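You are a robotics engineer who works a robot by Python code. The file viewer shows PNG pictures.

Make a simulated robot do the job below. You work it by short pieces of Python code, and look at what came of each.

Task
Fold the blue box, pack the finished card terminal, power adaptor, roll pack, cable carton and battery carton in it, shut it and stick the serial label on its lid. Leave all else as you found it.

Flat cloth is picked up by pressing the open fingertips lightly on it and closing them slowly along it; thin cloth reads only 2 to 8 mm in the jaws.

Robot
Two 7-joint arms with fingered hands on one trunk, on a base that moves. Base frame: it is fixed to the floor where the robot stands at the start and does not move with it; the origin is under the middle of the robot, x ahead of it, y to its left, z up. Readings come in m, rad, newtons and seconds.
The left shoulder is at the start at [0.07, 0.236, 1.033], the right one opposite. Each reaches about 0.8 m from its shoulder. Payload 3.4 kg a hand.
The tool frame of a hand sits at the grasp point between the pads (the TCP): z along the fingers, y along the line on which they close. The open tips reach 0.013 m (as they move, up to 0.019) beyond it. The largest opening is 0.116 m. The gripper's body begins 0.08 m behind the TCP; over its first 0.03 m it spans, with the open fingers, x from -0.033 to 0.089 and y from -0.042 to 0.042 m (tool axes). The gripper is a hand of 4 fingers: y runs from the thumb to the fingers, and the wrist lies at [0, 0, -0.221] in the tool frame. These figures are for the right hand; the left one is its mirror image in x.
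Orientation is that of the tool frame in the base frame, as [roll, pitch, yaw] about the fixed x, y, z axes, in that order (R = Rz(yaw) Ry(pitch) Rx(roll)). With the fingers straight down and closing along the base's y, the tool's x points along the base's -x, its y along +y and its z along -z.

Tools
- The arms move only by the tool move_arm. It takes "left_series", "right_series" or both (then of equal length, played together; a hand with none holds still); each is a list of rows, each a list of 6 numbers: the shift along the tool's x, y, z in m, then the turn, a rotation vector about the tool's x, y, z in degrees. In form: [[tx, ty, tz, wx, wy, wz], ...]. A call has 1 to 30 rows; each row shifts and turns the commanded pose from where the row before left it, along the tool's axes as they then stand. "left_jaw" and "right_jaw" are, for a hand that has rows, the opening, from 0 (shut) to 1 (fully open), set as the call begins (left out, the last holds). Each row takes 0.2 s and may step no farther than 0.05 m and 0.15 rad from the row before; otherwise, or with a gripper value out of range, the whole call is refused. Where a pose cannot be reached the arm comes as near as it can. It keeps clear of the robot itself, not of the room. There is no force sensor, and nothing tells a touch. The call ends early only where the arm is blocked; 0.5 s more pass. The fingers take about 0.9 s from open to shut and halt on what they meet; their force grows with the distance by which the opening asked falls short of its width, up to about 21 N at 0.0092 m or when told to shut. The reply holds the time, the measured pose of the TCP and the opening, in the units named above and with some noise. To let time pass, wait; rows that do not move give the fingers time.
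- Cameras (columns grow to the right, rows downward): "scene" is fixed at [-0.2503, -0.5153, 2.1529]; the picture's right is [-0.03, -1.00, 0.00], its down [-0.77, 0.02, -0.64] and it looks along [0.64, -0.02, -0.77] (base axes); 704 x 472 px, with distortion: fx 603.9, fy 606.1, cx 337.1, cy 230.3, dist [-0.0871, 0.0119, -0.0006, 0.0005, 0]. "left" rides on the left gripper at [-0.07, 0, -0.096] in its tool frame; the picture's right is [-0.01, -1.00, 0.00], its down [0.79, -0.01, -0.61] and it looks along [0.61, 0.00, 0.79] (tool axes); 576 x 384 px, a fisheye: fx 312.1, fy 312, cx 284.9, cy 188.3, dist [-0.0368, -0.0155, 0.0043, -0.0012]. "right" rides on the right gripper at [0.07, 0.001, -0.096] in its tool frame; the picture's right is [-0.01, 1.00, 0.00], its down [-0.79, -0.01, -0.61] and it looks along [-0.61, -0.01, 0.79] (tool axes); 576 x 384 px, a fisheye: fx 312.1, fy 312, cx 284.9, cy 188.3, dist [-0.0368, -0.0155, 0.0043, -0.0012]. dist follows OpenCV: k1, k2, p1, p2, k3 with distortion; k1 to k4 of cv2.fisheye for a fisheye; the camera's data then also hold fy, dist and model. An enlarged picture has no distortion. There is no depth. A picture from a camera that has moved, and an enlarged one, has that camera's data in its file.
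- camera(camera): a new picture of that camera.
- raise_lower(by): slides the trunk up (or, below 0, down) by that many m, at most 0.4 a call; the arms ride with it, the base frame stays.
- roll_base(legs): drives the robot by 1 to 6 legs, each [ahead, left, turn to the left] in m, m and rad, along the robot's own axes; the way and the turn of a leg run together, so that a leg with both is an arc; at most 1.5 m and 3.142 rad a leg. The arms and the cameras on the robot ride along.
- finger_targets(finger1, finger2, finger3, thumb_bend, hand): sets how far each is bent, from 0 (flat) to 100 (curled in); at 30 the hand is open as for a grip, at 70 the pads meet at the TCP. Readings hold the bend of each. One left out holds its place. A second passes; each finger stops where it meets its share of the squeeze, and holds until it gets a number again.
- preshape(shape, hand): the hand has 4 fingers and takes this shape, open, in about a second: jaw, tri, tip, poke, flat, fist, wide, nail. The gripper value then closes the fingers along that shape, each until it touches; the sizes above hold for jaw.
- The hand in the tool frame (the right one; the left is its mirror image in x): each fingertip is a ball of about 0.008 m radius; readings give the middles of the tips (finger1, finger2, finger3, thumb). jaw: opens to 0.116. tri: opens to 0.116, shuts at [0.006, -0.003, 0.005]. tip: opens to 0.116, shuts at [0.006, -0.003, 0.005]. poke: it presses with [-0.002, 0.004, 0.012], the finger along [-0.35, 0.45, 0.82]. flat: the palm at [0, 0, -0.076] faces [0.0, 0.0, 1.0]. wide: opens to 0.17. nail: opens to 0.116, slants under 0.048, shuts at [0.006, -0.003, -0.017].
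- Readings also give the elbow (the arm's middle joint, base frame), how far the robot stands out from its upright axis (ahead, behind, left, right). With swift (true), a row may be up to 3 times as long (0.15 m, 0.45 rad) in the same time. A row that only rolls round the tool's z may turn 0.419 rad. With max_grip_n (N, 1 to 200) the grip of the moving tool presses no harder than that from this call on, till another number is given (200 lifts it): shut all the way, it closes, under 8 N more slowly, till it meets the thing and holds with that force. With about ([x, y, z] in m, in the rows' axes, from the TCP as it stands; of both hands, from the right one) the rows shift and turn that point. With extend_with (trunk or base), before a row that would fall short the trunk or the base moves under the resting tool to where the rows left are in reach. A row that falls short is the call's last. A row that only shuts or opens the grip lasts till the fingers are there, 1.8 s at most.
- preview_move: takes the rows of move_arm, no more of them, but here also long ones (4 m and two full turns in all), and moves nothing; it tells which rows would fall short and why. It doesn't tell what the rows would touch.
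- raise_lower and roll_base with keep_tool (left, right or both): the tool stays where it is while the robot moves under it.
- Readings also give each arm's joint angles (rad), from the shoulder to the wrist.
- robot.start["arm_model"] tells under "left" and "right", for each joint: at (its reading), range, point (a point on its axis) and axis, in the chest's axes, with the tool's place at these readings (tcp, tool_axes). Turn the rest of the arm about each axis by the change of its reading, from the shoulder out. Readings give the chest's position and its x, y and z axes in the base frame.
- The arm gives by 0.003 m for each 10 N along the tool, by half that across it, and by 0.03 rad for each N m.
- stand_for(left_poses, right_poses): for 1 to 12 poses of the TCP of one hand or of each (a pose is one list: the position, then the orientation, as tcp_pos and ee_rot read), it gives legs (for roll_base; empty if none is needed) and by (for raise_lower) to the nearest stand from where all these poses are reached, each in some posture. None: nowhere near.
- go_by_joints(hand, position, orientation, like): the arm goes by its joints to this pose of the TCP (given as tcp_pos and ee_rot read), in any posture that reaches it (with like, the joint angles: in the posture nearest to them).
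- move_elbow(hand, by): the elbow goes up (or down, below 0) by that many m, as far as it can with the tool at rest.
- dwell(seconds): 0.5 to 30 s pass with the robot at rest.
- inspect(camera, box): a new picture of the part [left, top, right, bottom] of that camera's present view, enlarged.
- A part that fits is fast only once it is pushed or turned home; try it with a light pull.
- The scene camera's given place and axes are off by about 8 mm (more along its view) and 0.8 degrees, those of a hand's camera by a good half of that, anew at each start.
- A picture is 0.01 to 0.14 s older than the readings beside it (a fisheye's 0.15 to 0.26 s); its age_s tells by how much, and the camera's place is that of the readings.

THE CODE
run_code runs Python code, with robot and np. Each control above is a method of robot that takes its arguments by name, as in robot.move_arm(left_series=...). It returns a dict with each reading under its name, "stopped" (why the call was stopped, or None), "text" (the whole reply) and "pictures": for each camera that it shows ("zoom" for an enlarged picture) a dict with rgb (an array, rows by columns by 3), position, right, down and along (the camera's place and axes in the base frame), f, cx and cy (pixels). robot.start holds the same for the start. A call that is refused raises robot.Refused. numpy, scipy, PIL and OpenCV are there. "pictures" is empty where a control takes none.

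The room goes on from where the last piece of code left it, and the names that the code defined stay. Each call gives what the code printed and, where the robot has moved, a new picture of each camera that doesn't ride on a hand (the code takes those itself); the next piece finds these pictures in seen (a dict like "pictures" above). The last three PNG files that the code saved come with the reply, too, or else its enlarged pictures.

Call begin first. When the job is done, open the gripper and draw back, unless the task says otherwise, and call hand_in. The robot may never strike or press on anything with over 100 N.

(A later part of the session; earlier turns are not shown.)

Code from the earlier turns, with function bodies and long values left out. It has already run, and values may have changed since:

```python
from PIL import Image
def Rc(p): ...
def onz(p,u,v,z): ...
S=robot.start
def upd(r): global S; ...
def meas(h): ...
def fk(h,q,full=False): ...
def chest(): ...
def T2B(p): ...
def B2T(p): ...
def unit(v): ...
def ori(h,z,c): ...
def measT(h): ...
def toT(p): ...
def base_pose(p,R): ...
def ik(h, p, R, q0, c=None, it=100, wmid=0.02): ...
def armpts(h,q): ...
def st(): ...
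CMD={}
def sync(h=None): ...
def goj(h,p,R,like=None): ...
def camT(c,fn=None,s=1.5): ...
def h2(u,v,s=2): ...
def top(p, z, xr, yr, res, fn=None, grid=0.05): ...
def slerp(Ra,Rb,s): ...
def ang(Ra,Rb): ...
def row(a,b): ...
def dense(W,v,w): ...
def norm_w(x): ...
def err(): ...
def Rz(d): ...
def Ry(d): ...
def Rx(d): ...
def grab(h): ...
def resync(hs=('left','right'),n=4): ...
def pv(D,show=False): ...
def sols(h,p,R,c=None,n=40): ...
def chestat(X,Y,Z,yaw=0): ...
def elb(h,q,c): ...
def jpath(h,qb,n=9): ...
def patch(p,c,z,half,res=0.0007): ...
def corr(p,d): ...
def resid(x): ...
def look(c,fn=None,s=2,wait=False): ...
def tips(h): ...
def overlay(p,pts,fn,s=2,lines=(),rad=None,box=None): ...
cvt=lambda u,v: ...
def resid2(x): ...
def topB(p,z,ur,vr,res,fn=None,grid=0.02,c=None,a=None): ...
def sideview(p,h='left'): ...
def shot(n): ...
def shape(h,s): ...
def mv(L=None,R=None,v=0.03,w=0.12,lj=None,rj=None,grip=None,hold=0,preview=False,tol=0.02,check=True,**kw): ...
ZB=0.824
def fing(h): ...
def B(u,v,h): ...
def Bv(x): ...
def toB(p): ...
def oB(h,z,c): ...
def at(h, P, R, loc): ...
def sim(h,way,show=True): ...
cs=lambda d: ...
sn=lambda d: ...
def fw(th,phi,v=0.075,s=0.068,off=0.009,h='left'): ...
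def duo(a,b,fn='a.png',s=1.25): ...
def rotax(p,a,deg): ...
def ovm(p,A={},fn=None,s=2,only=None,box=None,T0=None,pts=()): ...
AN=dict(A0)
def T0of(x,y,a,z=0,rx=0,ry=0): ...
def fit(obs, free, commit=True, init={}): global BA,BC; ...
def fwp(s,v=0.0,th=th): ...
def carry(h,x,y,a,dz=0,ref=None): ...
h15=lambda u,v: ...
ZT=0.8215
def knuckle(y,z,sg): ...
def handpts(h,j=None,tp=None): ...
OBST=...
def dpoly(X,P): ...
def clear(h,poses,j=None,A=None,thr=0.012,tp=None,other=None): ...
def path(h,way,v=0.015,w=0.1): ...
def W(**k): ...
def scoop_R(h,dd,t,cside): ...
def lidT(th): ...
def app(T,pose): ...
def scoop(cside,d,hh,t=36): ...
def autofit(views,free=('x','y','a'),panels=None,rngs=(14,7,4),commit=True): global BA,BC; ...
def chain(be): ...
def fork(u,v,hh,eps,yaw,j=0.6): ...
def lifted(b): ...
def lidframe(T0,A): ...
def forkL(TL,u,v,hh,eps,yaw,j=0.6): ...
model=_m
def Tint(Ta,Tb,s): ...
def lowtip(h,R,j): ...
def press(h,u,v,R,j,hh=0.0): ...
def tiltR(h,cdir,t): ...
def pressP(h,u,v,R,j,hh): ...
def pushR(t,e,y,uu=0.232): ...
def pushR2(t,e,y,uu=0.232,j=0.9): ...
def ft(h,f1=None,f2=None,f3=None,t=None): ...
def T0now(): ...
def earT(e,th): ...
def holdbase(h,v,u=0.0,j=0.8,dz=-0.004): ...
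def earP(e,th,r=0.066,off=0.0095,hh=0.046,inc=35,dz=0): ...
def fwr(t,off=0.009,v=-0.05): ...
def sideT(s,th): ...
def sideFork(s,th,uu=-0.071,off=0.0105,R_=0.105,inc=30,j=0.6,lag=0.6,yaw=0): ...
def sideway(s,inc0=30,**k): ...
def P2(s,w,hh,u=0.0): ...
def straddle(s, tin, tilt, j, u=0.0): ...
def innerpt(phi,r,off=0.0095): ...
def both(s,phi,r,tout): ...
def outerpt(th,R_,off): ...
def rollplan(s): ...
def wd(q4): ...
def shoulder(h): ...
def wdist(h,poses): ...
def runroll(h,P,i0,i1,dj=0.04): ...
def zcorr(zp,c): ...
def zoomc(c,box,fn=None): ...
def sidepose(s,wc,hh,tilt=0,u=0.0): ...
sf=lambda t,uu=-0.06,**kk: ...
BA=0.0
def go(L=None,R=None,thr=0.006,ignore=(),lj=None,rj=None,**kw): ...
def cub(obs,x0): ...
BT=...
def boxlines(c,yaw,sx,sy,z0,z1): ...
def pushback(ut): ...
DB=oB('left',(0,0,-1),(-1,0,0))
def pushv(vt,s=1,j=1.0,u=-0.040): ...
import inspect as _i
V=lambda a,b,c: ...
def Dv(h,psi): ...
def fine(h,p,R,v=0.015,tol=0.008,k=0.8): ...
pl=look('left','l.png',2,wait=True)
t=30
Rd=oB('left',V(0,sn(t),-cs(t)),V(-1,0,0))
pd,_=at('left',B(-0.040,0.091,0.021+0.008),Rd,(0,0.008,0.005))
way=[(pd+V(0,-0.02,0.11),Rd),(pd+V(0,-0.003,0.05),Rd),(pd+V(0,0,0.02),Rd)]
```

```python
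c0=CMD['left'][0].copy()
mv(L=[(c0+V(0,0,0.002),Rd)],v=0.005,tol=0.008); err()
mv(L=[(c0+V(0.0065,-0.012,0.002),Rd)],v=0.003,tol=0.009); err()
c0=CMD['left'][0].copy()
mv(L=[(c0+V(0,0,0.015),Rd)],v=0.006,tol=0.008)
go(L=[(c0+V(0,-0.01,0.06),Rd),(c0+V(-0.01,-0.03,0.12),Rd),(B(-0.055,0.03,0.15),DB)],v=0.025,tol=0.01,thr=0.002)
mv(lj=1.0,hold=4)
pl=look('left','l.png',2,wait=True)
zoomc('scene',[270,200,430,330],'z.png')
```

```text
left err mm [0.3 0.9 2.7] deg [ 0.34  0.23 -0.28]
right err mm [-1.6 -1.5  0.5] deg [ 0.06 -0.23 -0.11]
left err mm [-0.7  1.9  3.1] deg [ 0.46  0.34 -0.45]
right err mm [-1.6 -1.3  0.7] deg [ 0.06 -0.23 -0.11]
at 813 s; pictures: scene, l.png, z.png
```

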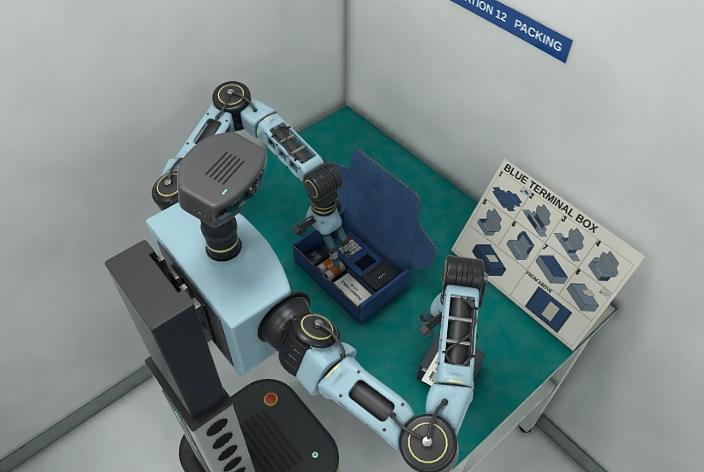

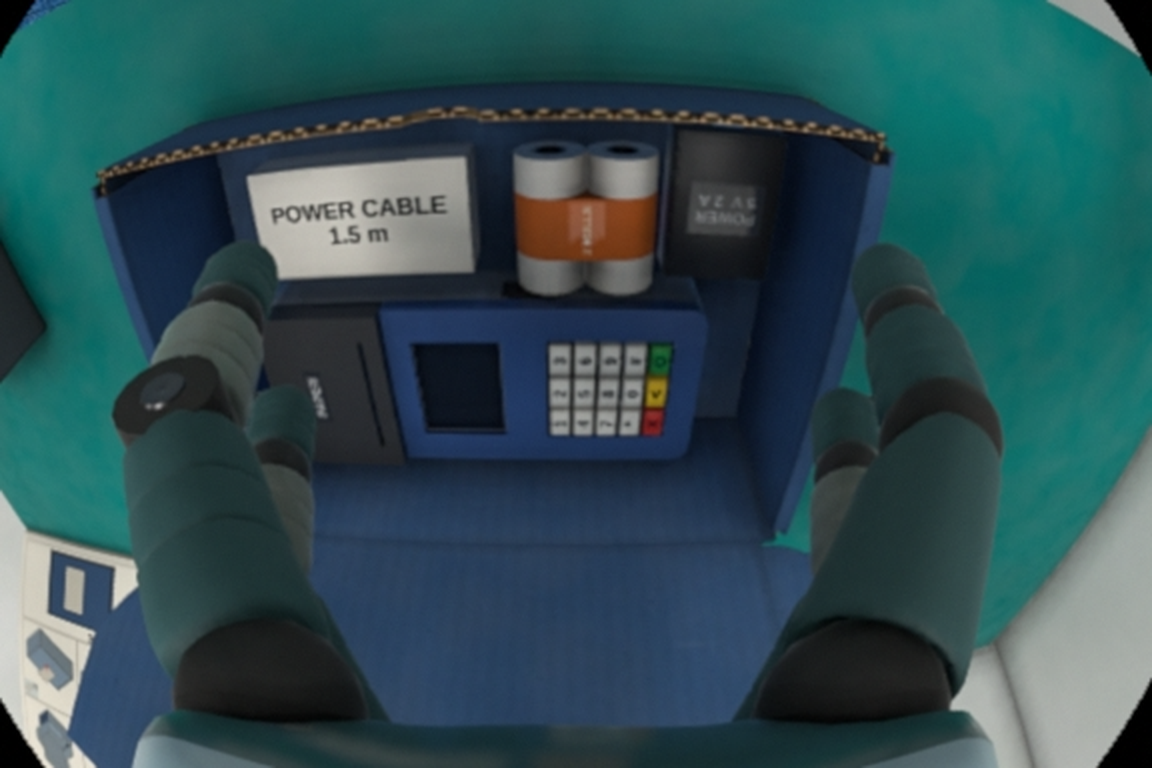

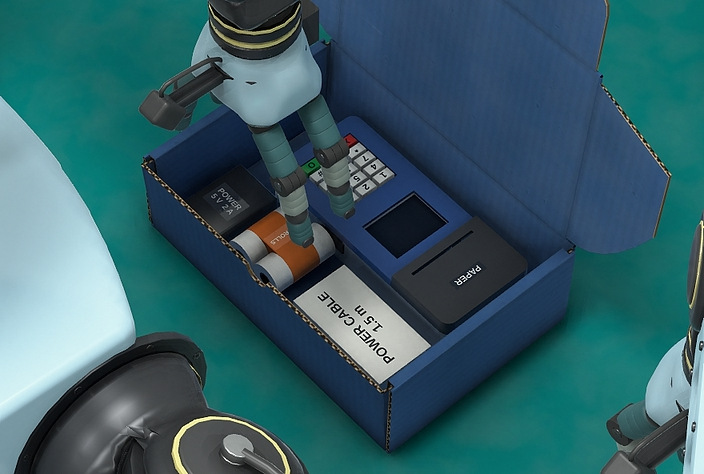

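```python
for nm,(a,b,h) in dict(c1=(249,176,0.021),c2=(470,155,0.021),rl=(514,215,0.018),rr=(658,215,0.018),rb=(548,291,0.027),rf=(548,158,0.027),a1=(678,130,0.021),a2=(787,135,0.021),a3=(766,277,0.021),a4=(666,275,0.021),wl=(737,415,0),wt=(875,160,0.08),wt2=(776,530,0.08)).items():
    print(nm,toB(onz(pl,a/2,b/2,ZB+h)))
zoomc('left',[230,30,460,183],'z.png')
N_,P_,r_=handpts('left',0.0)
for n,p_,rr in zip(N_,P_,r_):
    if n[-1]=='0' : print(n,p_.round(4),rr)
```

```text
c1 [-0.0589 -0.0983  0.021 ]
c2 [-0.0597 -0.0037  0.021 ]
rl [-0.0332  0.0119  0.018 ]
rr [-0.0338  0.0686  0.018 ]
rb [-0.0036  0.0252  0.027 ]
rf [-0.0597  0.0257  0.027 ]
a1 [-0.0703  0.0735  0.021 ]
a2 [-0.072   0.1164  0.021 ]
a3 [-0.0089  0.1169  0.021 ]
a4 [-0.0083  0.0735  0.021 ]
wl [0.086  0.1245 0.    ]
wt [-0.0824  0.1244  0.08  ]
wt2 [0.0856 0.1269 0.08  ]
tip0 [-0.019  0.008  0.005] 0.008
link0 [-0.019   0.0143 -0.0028] 0.0085
link0 [-0.019   0.0206 -0.0105] 0.0085
link0 [-0.019   0.0269 -0.0183] 0.0085
link0 [-0.019   0.0332 -0.0261] 0.0085
knu0 [-0.019   0.0395 -0.0338] 0.01
prox0 [-0.019   0.0361 -0.0459] 0.0105
prox0 [-0.019   0.0327 -0.0579] 0.0105
prox0 [-0.019   0.0294 -0.07  ] 0.0105
at 813 s; pictures: z.png
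```

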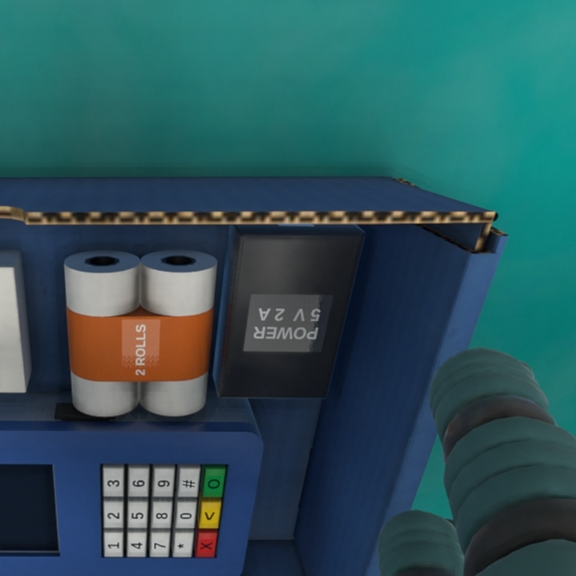

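```python
OBST['rollIn']=(tuple(B(-0.062,0.012,-0.003)),tuple(B(-0.003,0.069,0.028)))
for t in (16,20,24):
    Rd=oB('left',V(0,-sn(t),-cs(t)),V(0,-1,0))
    pd,_=at('left',B(-0.029,0.089,0.021+0.008),Rd,(-0.019,0,0.005))
    print(t,toB(pd)); clear('left',[(pd+V(0,0,z),Rd) for z in np.arange(0,0.1,0.005)]+[(pd+V(0.008,-0.011,0),Rd)],j=0.0)
t=20
Rd=oB('left',V(0,-sn(t),-cs(t)),V(0,-1,0))
pd,_=at('left',B(-0.029,0.089,0.021+0.008),Rd,(-0.019,0,0.005))
way=[(B(-0.045,0.05,0.15),Dv('left',45)),(pd+V(0,0,0.09),Rd),(pd+V(0,0,0.02),Rd)]
print(wdist('left',path('left',way))); sim('left',way); clear('left',path('left',way),j=0.0)
```

```text
16 [-0.029   0.0721  0.039 ]
left near: {'termIn': (-0.0072, 'link1', 20), 'adapIn': (0.0, 'tip1', 0), 'rollIn': (0.0009, 'tip2', 20), 'F': (0.0091, 'knu2', 0), 'tL': (0.0114, 'prox2', 0), 'iL': (0.0114, 'prox2', 0)}
20 [-0.029   0.0729  0.0402]
left near: {'termIn': (-0.0072, 'link1', 20), 'adapIn': (0.0, 'tip1', 0), 'rollIn': (0.0009, 'tip2', 20), 'F': (0.0091, 'knu2', 0), 'eFL': (0.0109, 'prox2', 0), 'tL': (0.0071, 'prox2', 0), 'iL': (0.0071, 'prox2', 0)}
24 [-0.029   0.0737  0.0413]
left near: {'termIn': (-0.0072, 'link1', 20), 'adapIn': (0.0, 'tip1', 0), 'rollIn': (0.0009, 'tip2', 20), 'F': (0.009, 'knu2', 0), 'eFL': (0.0065, 'prox2', 0), 'eBL': (0.0107, 'prox1', 0), 'sL': (0.0095, 'prox1', 0), 'tL': (0.0027, 'prox1', 0), 'iL': (0.0027, 'prox1', 0)}
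(np.float64(0.306), np.float64(0.325))
left q [ 1.35  1.01 -1.68  2.17  1.44 -1.08  1.17] err 0.0 elb [0.03 0.4  1.15] wrist [0.16 0.13 1.09] maxY 0.401
left near: {'termIn': (0.0113, 'link1', 21), 'F': (0.0107, 'knu2', 21)}
at 813 s; pictures: none, as the robot has not moved
```

```python
pd,_=at('left',B(-0.032,0.090,0.021+0.008),Rd,(-0.019,0,0.005))
way=[(B(-0.045,0.05,0.15),Dv('left',45)),(pd+V(0,0,0.09),Rd)]
mv(lj=0.0,hold=4,grip=20)
go(L=way,v=0.025,tol=0.01,thr=0.003); err()
fine('left',pd+V(0,0,0.05),Rd)
fine('left',pd+V(0,0,0.02),Rd)
fine('left',pd+V(0,0,0.007),Rd,v=0.008)
for dz in (0.003,0.002,0.002,0.002):
    c0=CMD['left'][0].copy()
    mv(L=[(c0+V(0,0,-dz),Rd)],v=0.005,tol=0.008)
    print('cmd h',round(toB(CMD['left'][0])[2],4),'err',((measT('left')[0]-CMD['left'][0])*1000).round(1),[toB(x).round(4) for x in tips('left')])
zoomc('scene',[290,215,370,280],'z.png')
pl=look('left','l.png',2)
```

```text
left err mm [-0.9  0.9 -0.9] deg [ 0.06 -0.14 -0.16]
right err mm [-1.1 -0.1 -0.2] deg [ 0.06 -0.23 -0.11]
left miss mm [1.3 1.2 1.7] box [-0.0307  0.075   0.0919]
left miss mm [-1.2 -0.8 -0.6] box [-0.0332  0.0731  0.0596]
left miss mm [ 0.4  0.6 -0.8] box [-0.0316  0.0745  0.0464]
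cmd h 0.044 err [-0.6  0.7 -0.2] [array([-0.0251,  0.0546,  0.045 ]), array([-0.0287,  0.0906,  0.0337]), array([-0.0391,  0.0899,  0.0334]), array([-0.0361,  0.0553,  0.0465])]
cmd h 0.042 err [-0.5  1.8  1.5] [array([-0.025 ,  0.0556,  0.0447]), array([-0.0286,  0.0917,  0.0334]), array([-0.039 ,  0.091 ,  0.0331]), array([-0.036 ,  0.0563,  0.0462])]
cmd h 0.04 err [-0.7  1.6  3.4] [array([-0.0251,  0.0555,  0.0446]), array([-0.0287,  0.0915,  0.0333]), array([-0.0391,  0.0908,  0.033 ]), array([-0.0361,  0.0562,  0.0461])]
cmd h 0.038 err [-0.6  1.6  5.2] [array([-0.025 ,  0.0554,  0.0444]), array([-0.0286,  0.0915,  0.0332]), array([-0.039 ,  0.0908,  0.0329]), array([-0.036 ,  0.0561,  0.0459])]
at 827 s; pictures: scene, z.png, l.png
```

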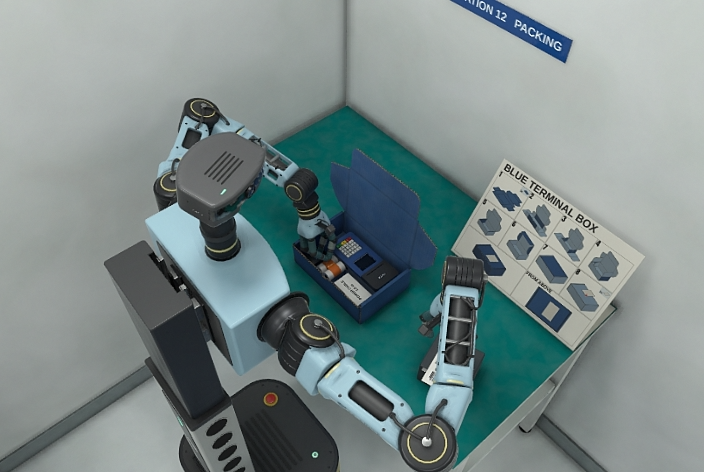

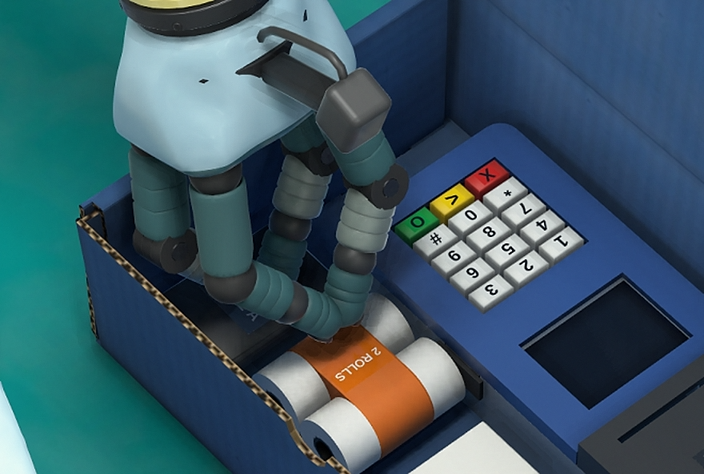

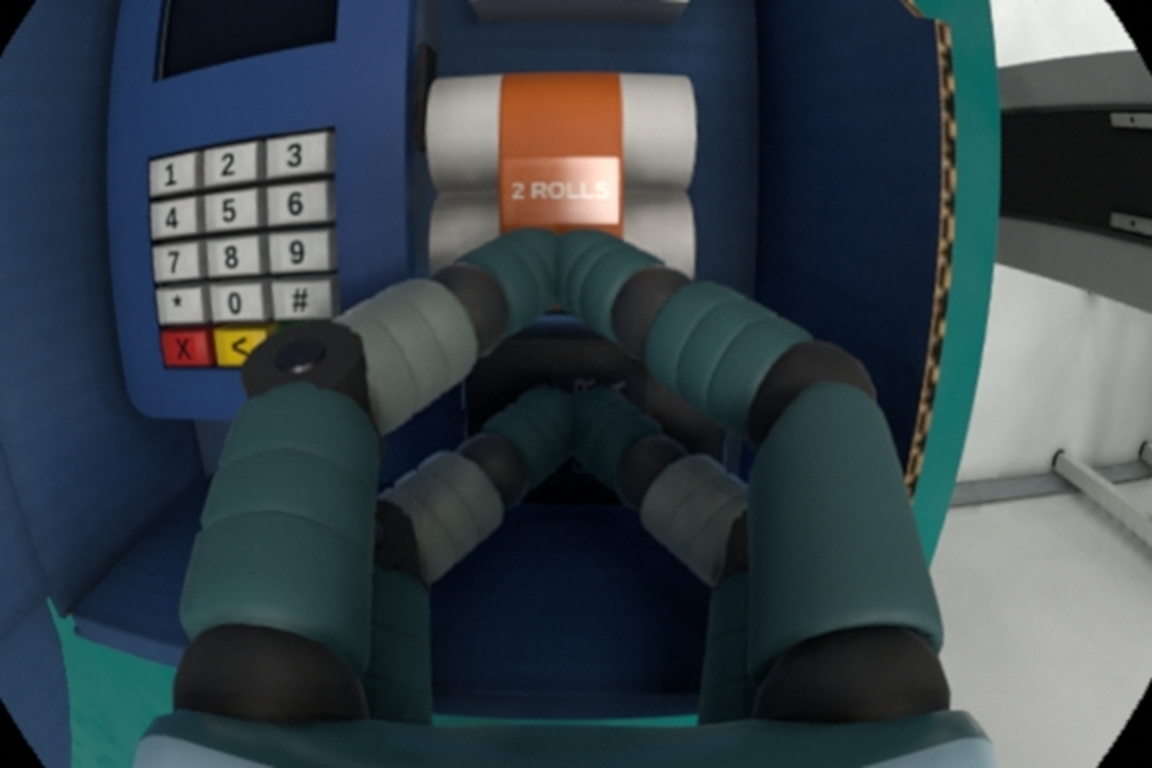

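```python
c0=CMD['left'][0].copy()
mv(L=[(c0+V(0,0,0.003),Rd)],v=0.005,tol=0.008); err()
pa=look('left',wait=True)
mv(L=[(c0+V(0.005,-0.011,0.003),Rd)],v=0.002,tol=0.009); err()
pb=look('left',wait=True)
Image.fromarray(np.vstack([pa['rgb'],pb['rgb']])).resize((864,1152)).save('l.png')
zoomc('scene',[290,215,370,280],'z.png')
```

```text
left err mm [-0.4  1.6  2.3] deg [ 0.29 -0.08 -0.01]
right err mm [-0.9 -1.3  0.2] deg [ 0.06 -0.11 -0.11]
left err mm [-1.3  3.8  2.2] deg [ 0.35 -0.19 -0.03]
right err mm [-1.3 -1.   0.6] deg [ 0.06 -0.23 -0.11]
at 831 s; pictures: scene, l.png, z.png
```

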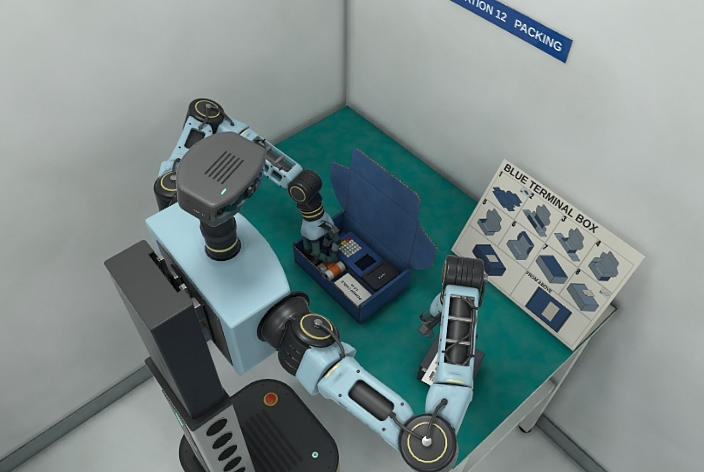

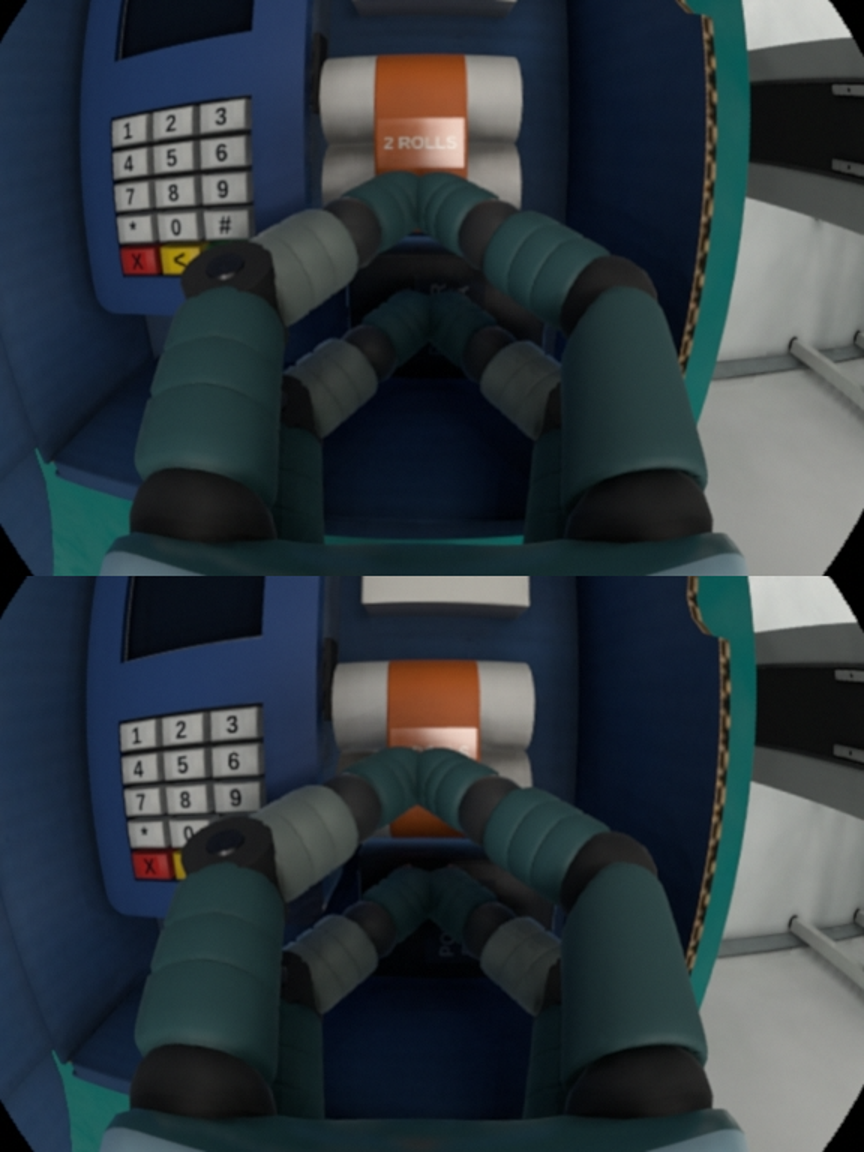

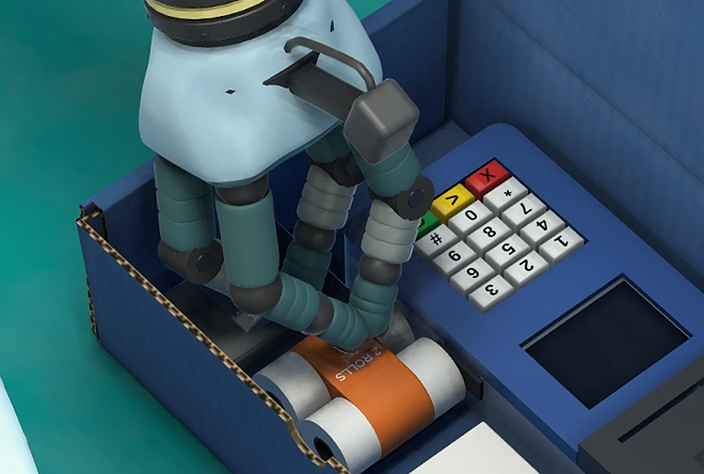

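```python
c0=CMD['left'][0].copy()
mv(L=[(c0+V(0,0,0.012),Rd)],v=0.006,tol=0.008)
go(L=[(c0+V(-0.003,0,0.10),Rd)],v=0.025,tol=0.01,thr=0.002,ignore=('termIn','adapIn','rollIn'))
way=[(B(-0.05,0.12,0.16),Dv('left',45)),(V(0.13,0.27,1.0),DB)]
print(wdist('left',path('left',way))); sim('left',way)
go(L=way,v=0.035)
OBST['adapIn']=(tuple(B(-0.072,0.074,-0.003)),tuple(B(-0.008,0.117,0.025)))
st()
way=[(V(0.22,-0.36,1.02),Dv('right',0)),(V(0.36,-0.32,0.97),Dv('right',0))]
print(wdist('right',path('right',way))); sim('right',way); clear('right',path('right',way),j=0.8)
print(W(), model(AN)['wR'].round(3), [toB(x).round(3) for x in model(AN)['wR']], [toB(x).round(3) for x in model(AN)['tuck']], [toB(x).round(3) for x in model(AN)['lid']])
```

```text
(np.float64(0.276), np.float64(0.309))
left q [ 1.68  1.57 -1.58  2.31  1.64 -1.64 -0.81] err 0.0 elb [-0.11  0.46  1.2 ] wrist [0.13 0.27 1.22] maxY 0.457
WARN left elbow [-0.1146  0.4572  1.1976]
left p [0.1294 0.2718 0.9997] z [ 0.002 -0.001 -1.   ] c [-1.    -0.    -0.002] gap 0.0 jaw q [ 1.83  1.59 -1.73  2.31  1.63 -1.64 -0.82] elb [-0.11  0.46  1.2 ]
right p [ 0.1266 -0.3939  1.0527] z [ 0.002  0.002 -1.   ] c [-1.     0.005 -0.002] gap 0.0352 jaw q [ 1.04  1.53 -0.76  2.23  1.73 -1.81 -0.87] elb [-0.12 -0.56  1.2 ]
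chest [-0.2151 -0.0508  1.1962] t 836.4
(np.float64(0.319), np.float64(0.513))
right q [ 1.42  0.65 -1.33  1.17  1.4  -1.66 -1.09] err 0.0 elb [ 0.08 -0.43  1.17] wrist [ 0.36 -0.32  1.19] maxY -0.32
right near: {}
{'F': np.float64(87.62110989310202), 'Bk': 88, 'lid': np.float64(-2.7558650721618405), 'tuck': 0, 'eFL': 90, 'eFR': 90, 'eBL': 90, 'eBR': 90, 'sL': 89, 'sR': 89, 'tL': 91, 'tR': 91, 'iL': 90, 'iR': 90, 'wL': 0, 'wR': 2} [[ 0.276 -0.144  0.905]
 [ 0.276 -0.16   0.91 ]
 [ 0.277 -0.183  0.927]
 [ 0.28  -0.216  0.977]
 [ 0.285 -0.215  1.042]
 [ 0.29  -0.144  1.065]] [array([ 0.089, -0.122,  0.081]), array([ 0.089, -0.138,  0.086]), array([ 0.089, -0.161,  0.103]), array([ 0.092, -0.194,  0.153]), array([ 0.098, -0.194,  0.218]), array([ 0.102, -0.122,  0.241])] [array([ 0.103, -0.119,  0.244]), array([ 0.108, -0.117,  0.307]), array([ 0.109, -0.11 ,  0.319]), array([ 0.109, -0.097,  0.324]), array([0.109, 0.097, 0.324]), array([0.109, 0.11 , 0.319]), array([0.108, 0.117, 0.307]), array([0.103, 0.119, 0.244])] [array([ 0.089, -0.122,  0.08 ]), array([ 0.103, -0.122,  0.244]), array([0.103, 0.122, 0.244]), array([0.089, 0.122, 0.08 ])]
at 836 s; pictures: scene
```

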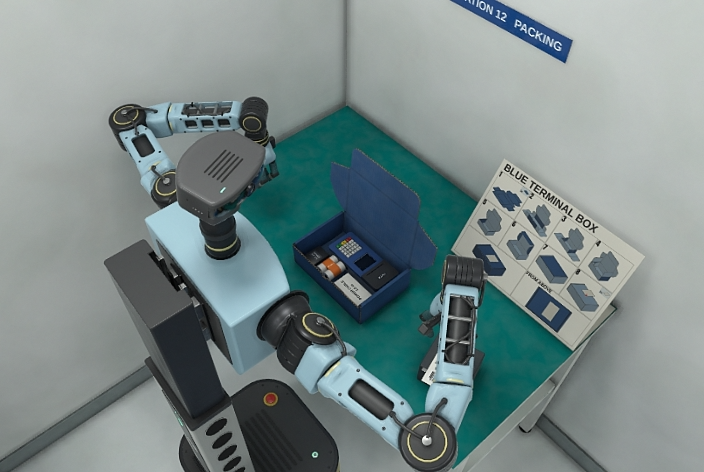

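```python
r=upd(robot.roll_base(legs=[[0.04,0.0,0.0]])); print(r['stopped']); sync()
RBt=Dv('right',BT[2])
way=[(V(0.25,-0.37,1.03),Dv('right',0)),(V(0.385,-0.33,0.97),Dv('right',0)),(V(0.405,-0.245,0.91),RBt)]
print(wdist('right',path('right',way))); sim('right',way); clear('right',path('right',way),j=0.6,thr=0.03)
go(R=way,v=0.035,rj=0.6)
st()
pr=look('right','r.png',2,wait=True)
```

```text
None
(np.float64(0.318), np.float64(0.523))
right q [ 1.36  0.47 -1.41  1.09  1.38 -1.54 -0.88] err 0.0 elb [ 0.14 -0.39  1.15] wrist [ 0.41 -0.24  1.13] maxY -0.245
right near: {'board': (0.0, 'wrist', 24)}
Traceback (most recent call last):
  File "code146", line 6, in <module>
    go(R=way,v=0.035,rj=0.6)
    ~~^^^^^^^^^^^^^^^^^^^^^^
  File "code100", line 11, in go
    if bad: raise RuntimeError('too near, nothing moved: %s %s'%(h,bad))
            ^^^^^^^^^^^^^^^^^^^^^^^^^^^^^^^^^^^^^^^^^^^^^^^^^^^^^^^^^^^^
RuntimeError: too near, nothing moved: right {'board': (0.0, 'wrist', 24)}
at 838 s; pictures: scene
```

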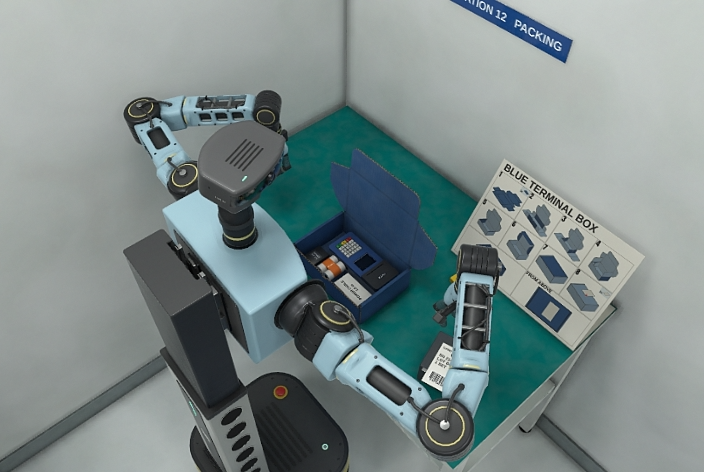

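```python
go(R=[(V(0.25,-0.37,1.03),Dv('right',0)),(V(0.37,-0.31,0.97),Dv('right',0))],v=0.035,rj=0.6)
pr=look('right','r.png',2,wait=True); ps=look('scene','s.png',2)
print(onz(ps,903/2,497/2,ZT),onz(ps,1146/2,700/2,ZT))
for z in (0.95,1.0,1.05,1.1): print(z,onz(ps,1010/2,318/2,z).round(3),onz(ps,1288/2,513/2,z).round(3))
```

```text
WARN left elbow [-0.0714  0.4569  1.1944]
[ 0.4665 -0.144   0.8215] [ 0.462  -0.566   0.8215]
0.95 [ 0.742 -0.077  0.95 ] [ 0.739 -0.545  0.95 ]
1.0 [ 0.693 -0.104  1.   ] [ 0.69  -0.552  1.   ]
1.05 [ 0.643 -0.131  1.05 ] [ 0.64 -0.56  1.05]
1.1 [ 0.594 -0.158  1.1  ] [ 0.591 -0.568  1.1  ]
at 841 s; pictures: scene, r.png, s.png
```

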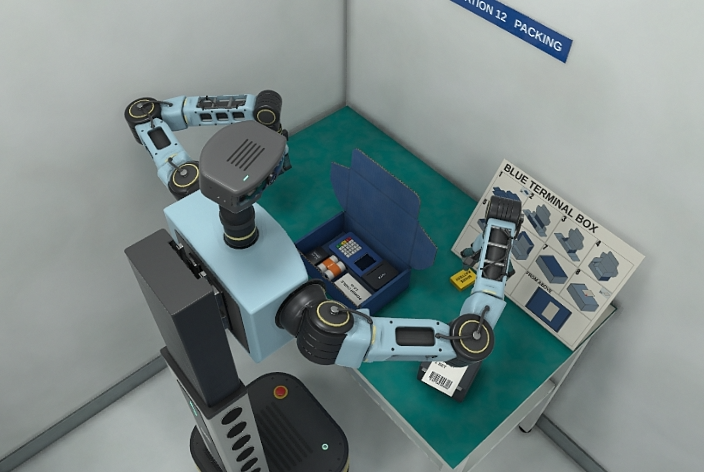

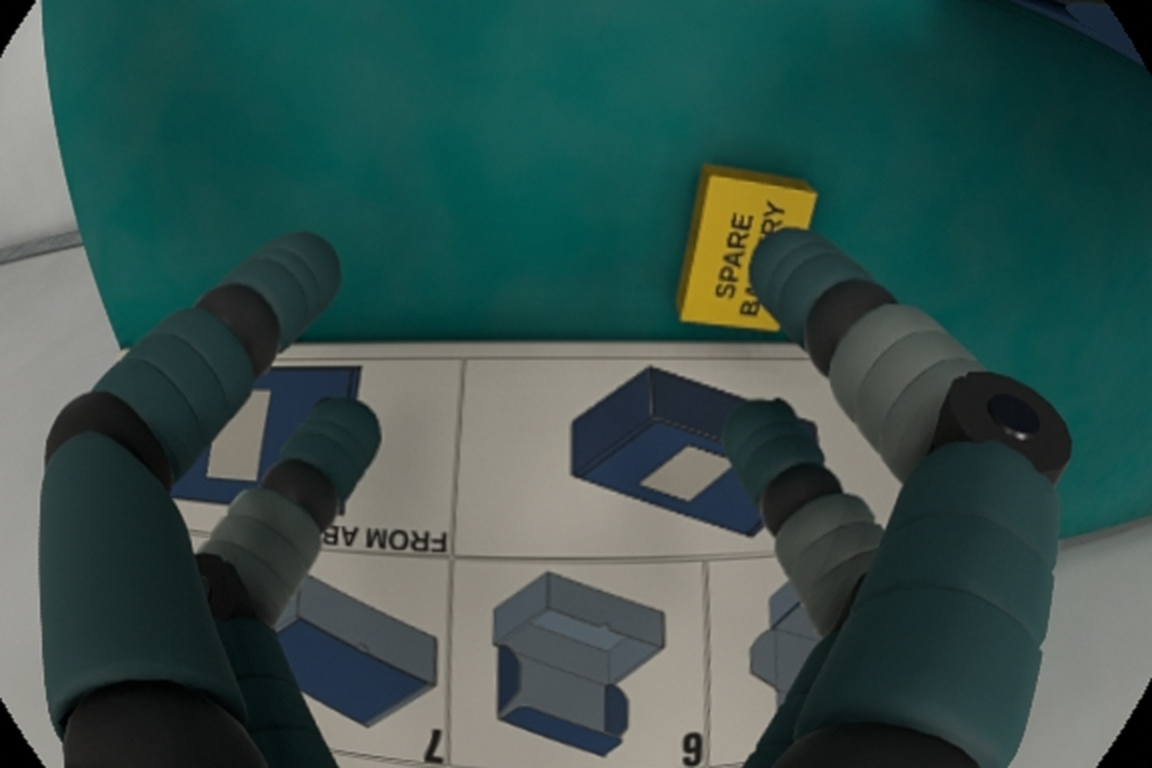

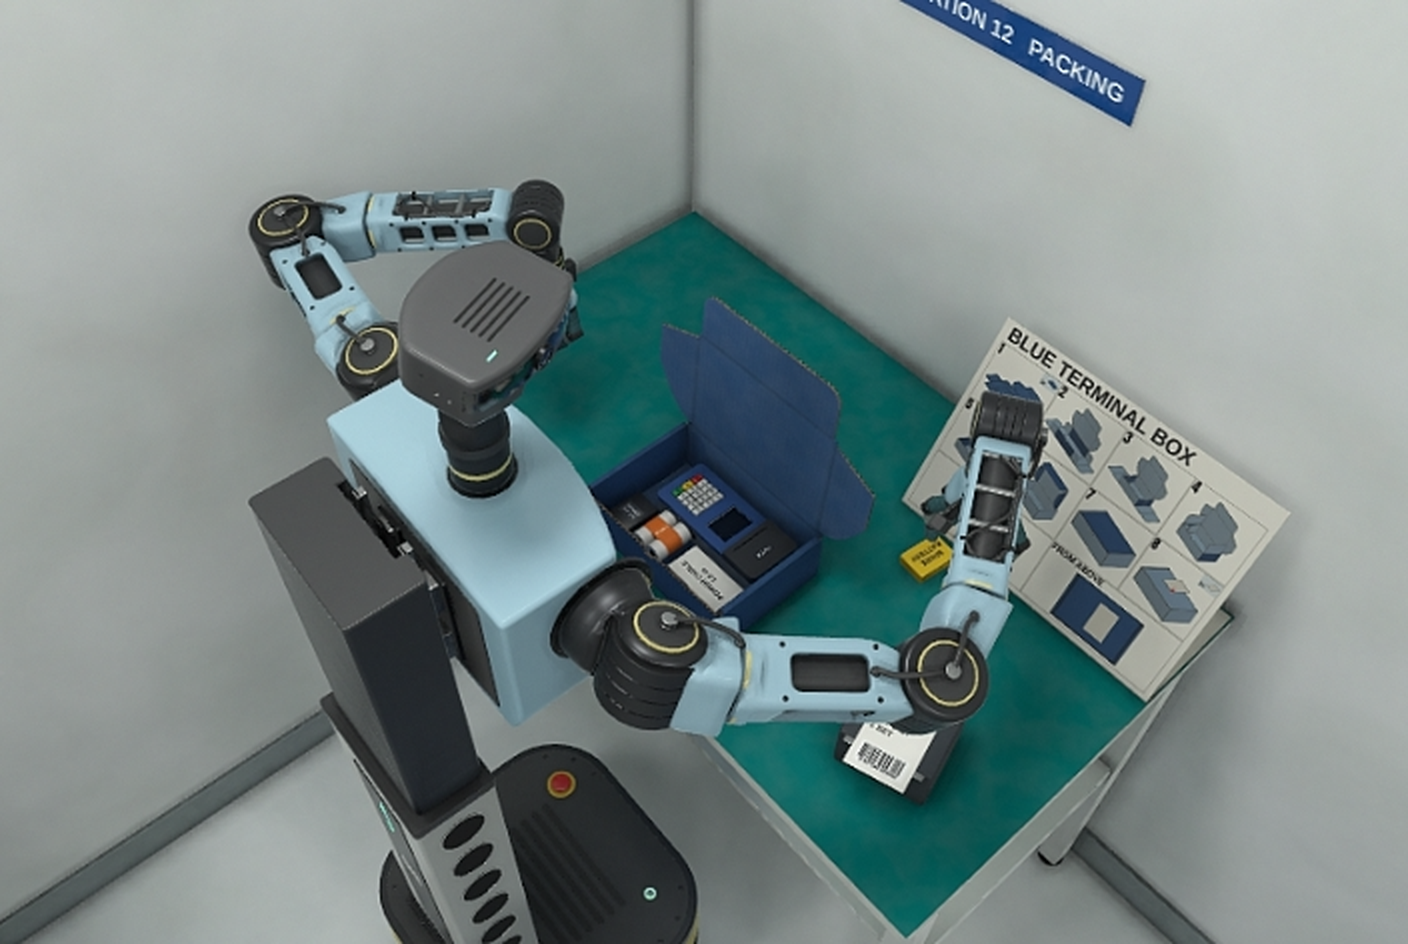

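```python
OBST['board']=((0.46,-0.57,0.82),(0.66,-0.14,0.90)); OBST['board2']=((0.505,-0.57,0.90),(0.66,-0.13,1.09))
go(R=[(V(0.405,-0.24,0.90),RBt)],v=0.03); err()
pr=look('right','r.png',2,wait=True)
```

```text
WARN left elbow [-0.0743  0.4561  1.2005]
left err mm [ 2.   0.2 -2.1] deg [-0.13  0.06 -0.  ]
right err mm [ 1.2 -0.8 -0.4] deg [-0.08  0.12  0.27]
at 843 s; pictures: scene, r.png
```

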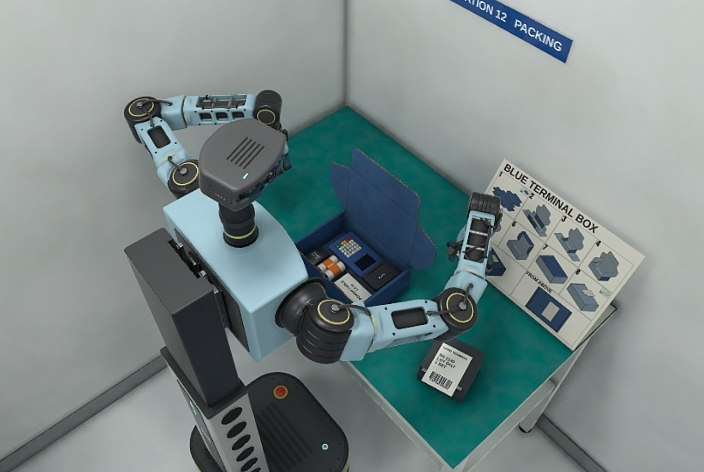

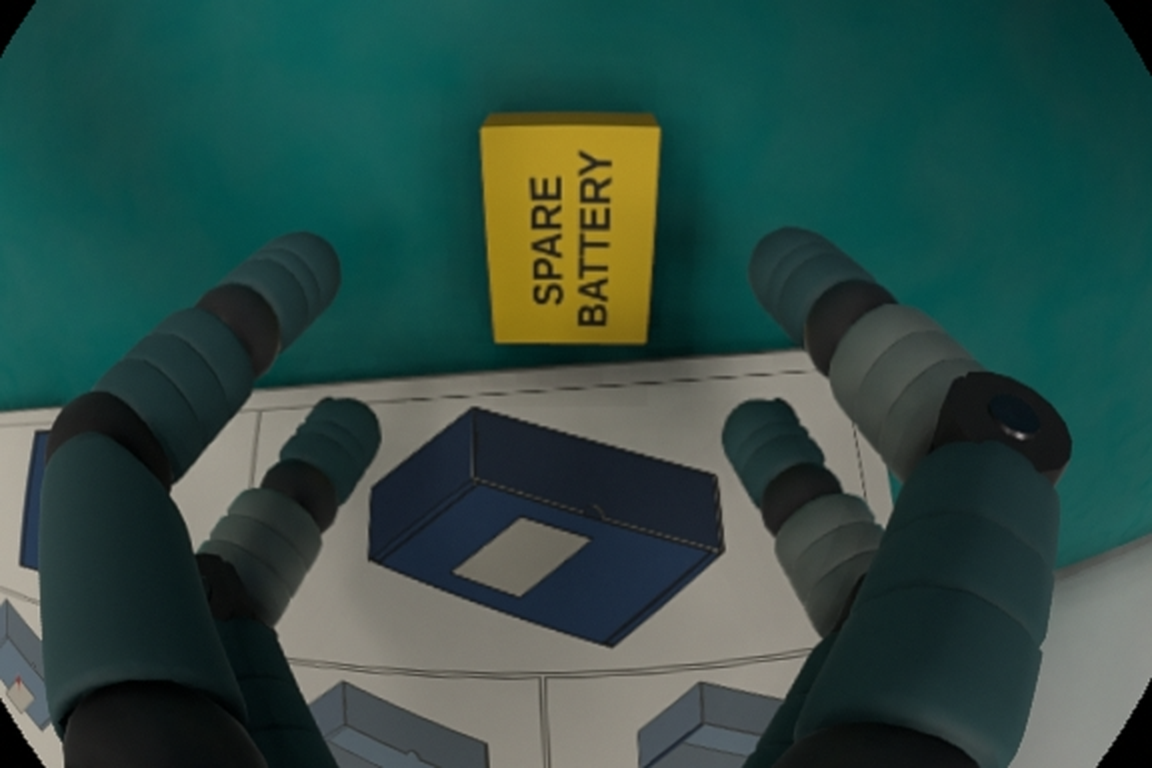

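```python
o=[((481,127),(-1,-1,1)),((661,127),(-1,1,1)),((646,344),(1,1,1)),((495,343),(1,-1,1)),((488,114),(-1,-1,0)),((652,113),(-1,1,0))]
BT2=cub([(pr,(np.array(uv)-0.5)/2,s) for uv,s in o],BT)
RBt=Dv('right',BT2[2]); pB=V(BT2[0],BT2[1],ZT+0.0152)
OBST.pop('batt',None)
fine('right',pB+V(0,0,0.025),RBt)
fine('right',pB+V(0,0,0.004),RBt,v=0.01)
fine('right',pB,RBt,v=0.005)
mv(rj=0.28,grip=12,hold=5); fing('right')
zgB=measT('right')[0][2]; c0=CMD['right'][0].copy()
mv(R=[(c0+V(0,0,0.02),RBt)],v=0.01,tol=0.008); fing('right')
pr=look('right','r.png',2,wait=True)
```

```text
[ 0.4098 -0.2378 -5.8275  0.0641  0.0439  0.0157] [-0.4  0.  -0.5  0.   0.  -0.1  0.1  0.1  0.3 -0.3  0.4  0.2]
WARN left elbow [-0.0743  0.4561  1.2005]
right miss mm [-1.6  1.6  1.5] box [ 0.2204 -0.2152  0.0392]
WARN left elbow [-0.0743  0.4561  1.2005]
right miss mm [-0.1 -1.9 -0.2] box [ 0.2219 -0.2187  0.0165]
WARN left elbow [-0.0743  0.4561  1.2005]
right miss mm [-0.8  0.6 -0.8] box [ 0.2213 -0.2163  0.0119]
WARN left elbow [-0.0743  0.4561  1.2005]
right tcp [ 0.4092 -0.2369  0.8355] gap 0.0403 bend [56.0, 57.0, 57.0, 56.0] tips [ 0.0277  0.0043  0.0277  0.0031 -0.0272  0.0037 -0.0265  0.0035]
WARN left elbow [-0.0743  0.4561  1.2005]
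right tcp [ 0.4116 -0.2371  0.8559] gap 0.0403 bend [56.0, 57.0, 57.0, 56.0] tips [ 0.0277  0.0043  0.0277  0.0031 -0.0272  0.0037 -0.0265  0.0035]
at 849 s; pictures: scene, r.png
```

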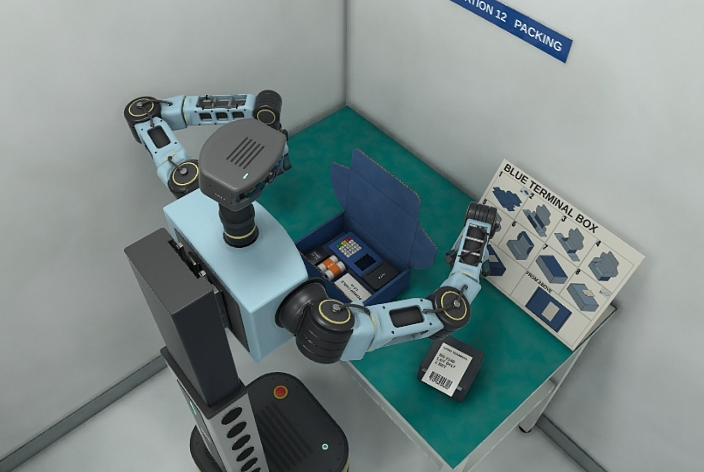

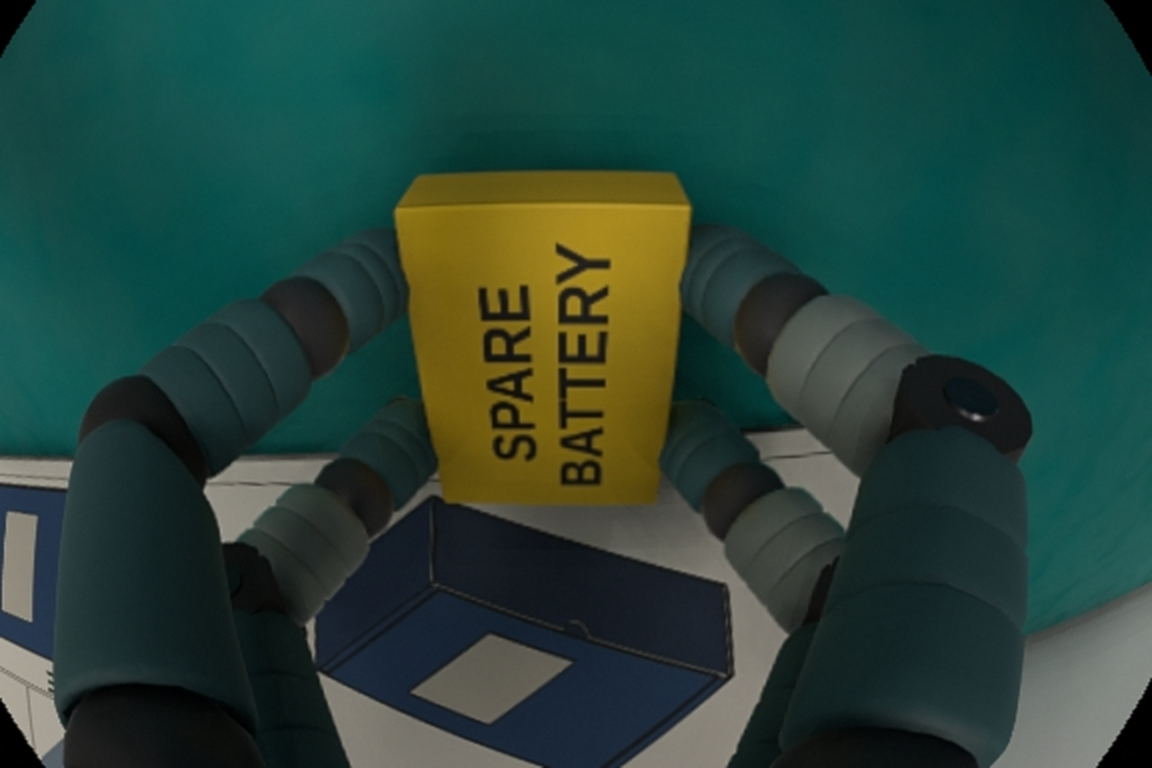

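```python
DBr=Dv('right',BA if abs(BA)>0.05 else np.degrees(BA))
pK=B(-0.0375,-0.050,0.0213+zgB-ZT)
way=[(V(0.40,-0.27,0.93),RBt),(V(0.37,-0.33,0.975),DBr),(V(0.20,-0.32,0.98),DBr),(V(0.16,-0.24,0.965),DBr),(V(0.15,-0.15,0.96),DBr),(pK+V(0,0,0.09),DBr)]
print(wdist('right',path('right',way))); sim('right',way); clear('right',path('right',way),thr=0.03)
go(R=way,v=0.035,tol=0.012); err()
pr=look('right','r.png',2,wait=True); ovm(pr,AN,'r.png',2)
```

```text
(np.float64(0.275), np.float64(0.532))
right q [ 1.5   0.42 -1.6   2.1   1.48 -1.55  0.09] err 0.0 elb [ 0.15 -0.38  1.18] wrist [ 0.15 -0.07  1.17] maxY -0.072
right near: {'board': (0.0183, 'knu1', 0)}
WARN left elbow [-0.0701  0.4581  1.1974]
left err mm [ 2.  -0.1 -1.9] deg [-0.13  0.06 -0.  ]
right err mm [-2.1 -2.9 -0.7] deg [0.03 0.17 0.14]
at 854 s; pictures: scene, r.png
```

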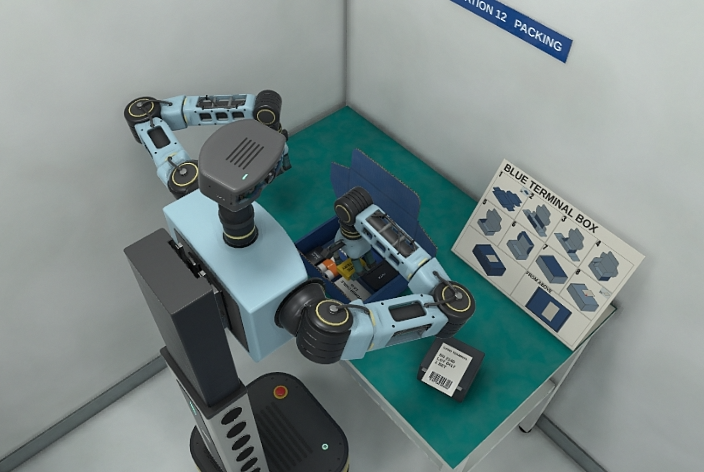

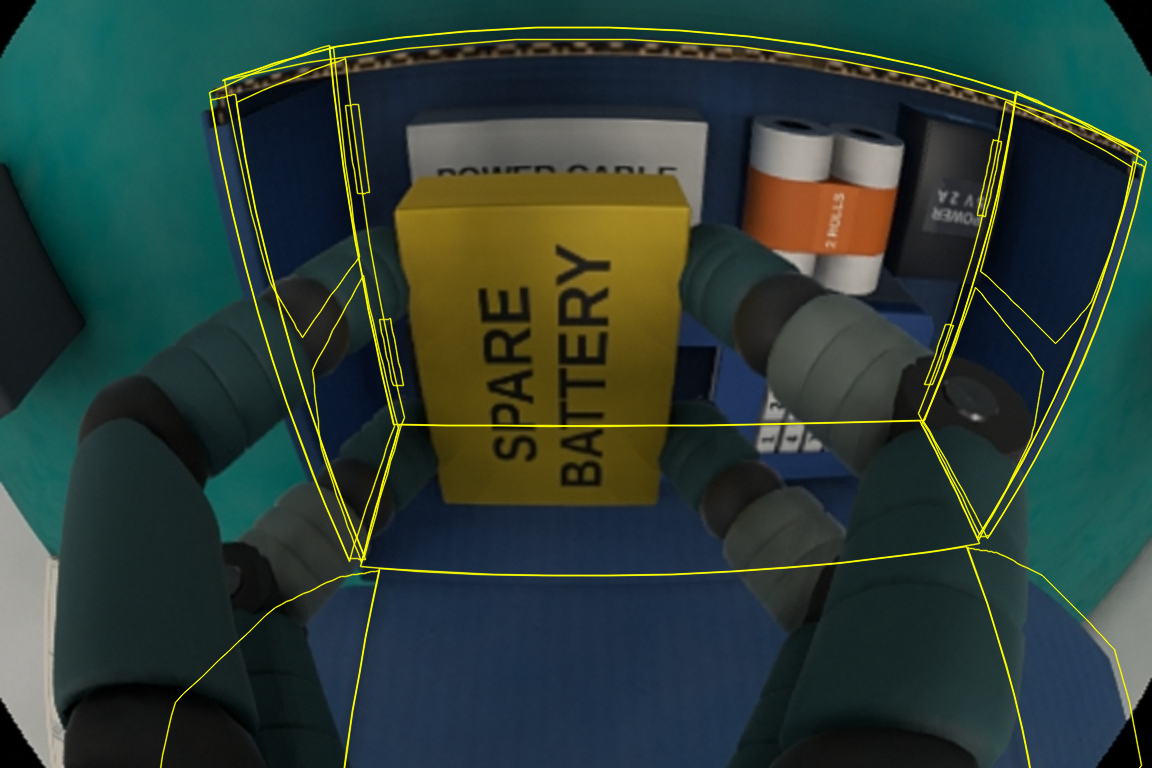

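```python
_src=_i.getsource(mv).replace("if e[1]>0.455","if e[1]>0.468"); exec(_src)
for z in (0.05,0.022,0.006):
    fine('right',pK+V(0.001,0,z),DBr)
for dz in (0.003,0.002,0.0015):
    c0=CMD['right'][0].copy()
    mv(R=[(c0+V(0,0,-dz),DBr)],v=0.005,tol=0.008)
    print('cmd h',round(toB(CMD['right'][0])[2],4),'err',((measT('right')[0]-CMD['right'][0])*1000).round(1),toB(measT('right')[0]),'target',toB(pK))
pr=look('right','r.png',2,wait=True)
zoomc('scene',[290,230,400,320],'z.png')
```

```text
right miss mm [0.6 0.3 0.5] box [-0.0359 -0.0497  0.0858]
right miss mm [-0.1  0.1 -1.4] box [-0.0366 -0.0499  0.0559]
right miss mm [-0.9 -0.3 -0.8] box [-0.0374 -0.0503  0.0405]
cmd h 0.0382 err [-1.3 -0.3  1.6] [-0.0376 -0.0501  0.0398] target [-0.0375 -0.05    0.0353]
cmd h 0.0362 err [-1.1 -0.4  0.6] [-0.0374 -0.0502  0.0368] target [-0.0375 -0.05    0.0353]
cmd h 0.0347 err [0.7 1.6 1.6] [-0.0356 -0.0482  0.0363] target [-0.0375 -0.05    0.0353]
at 859 s; pictures: scene, r.png, z.png
```

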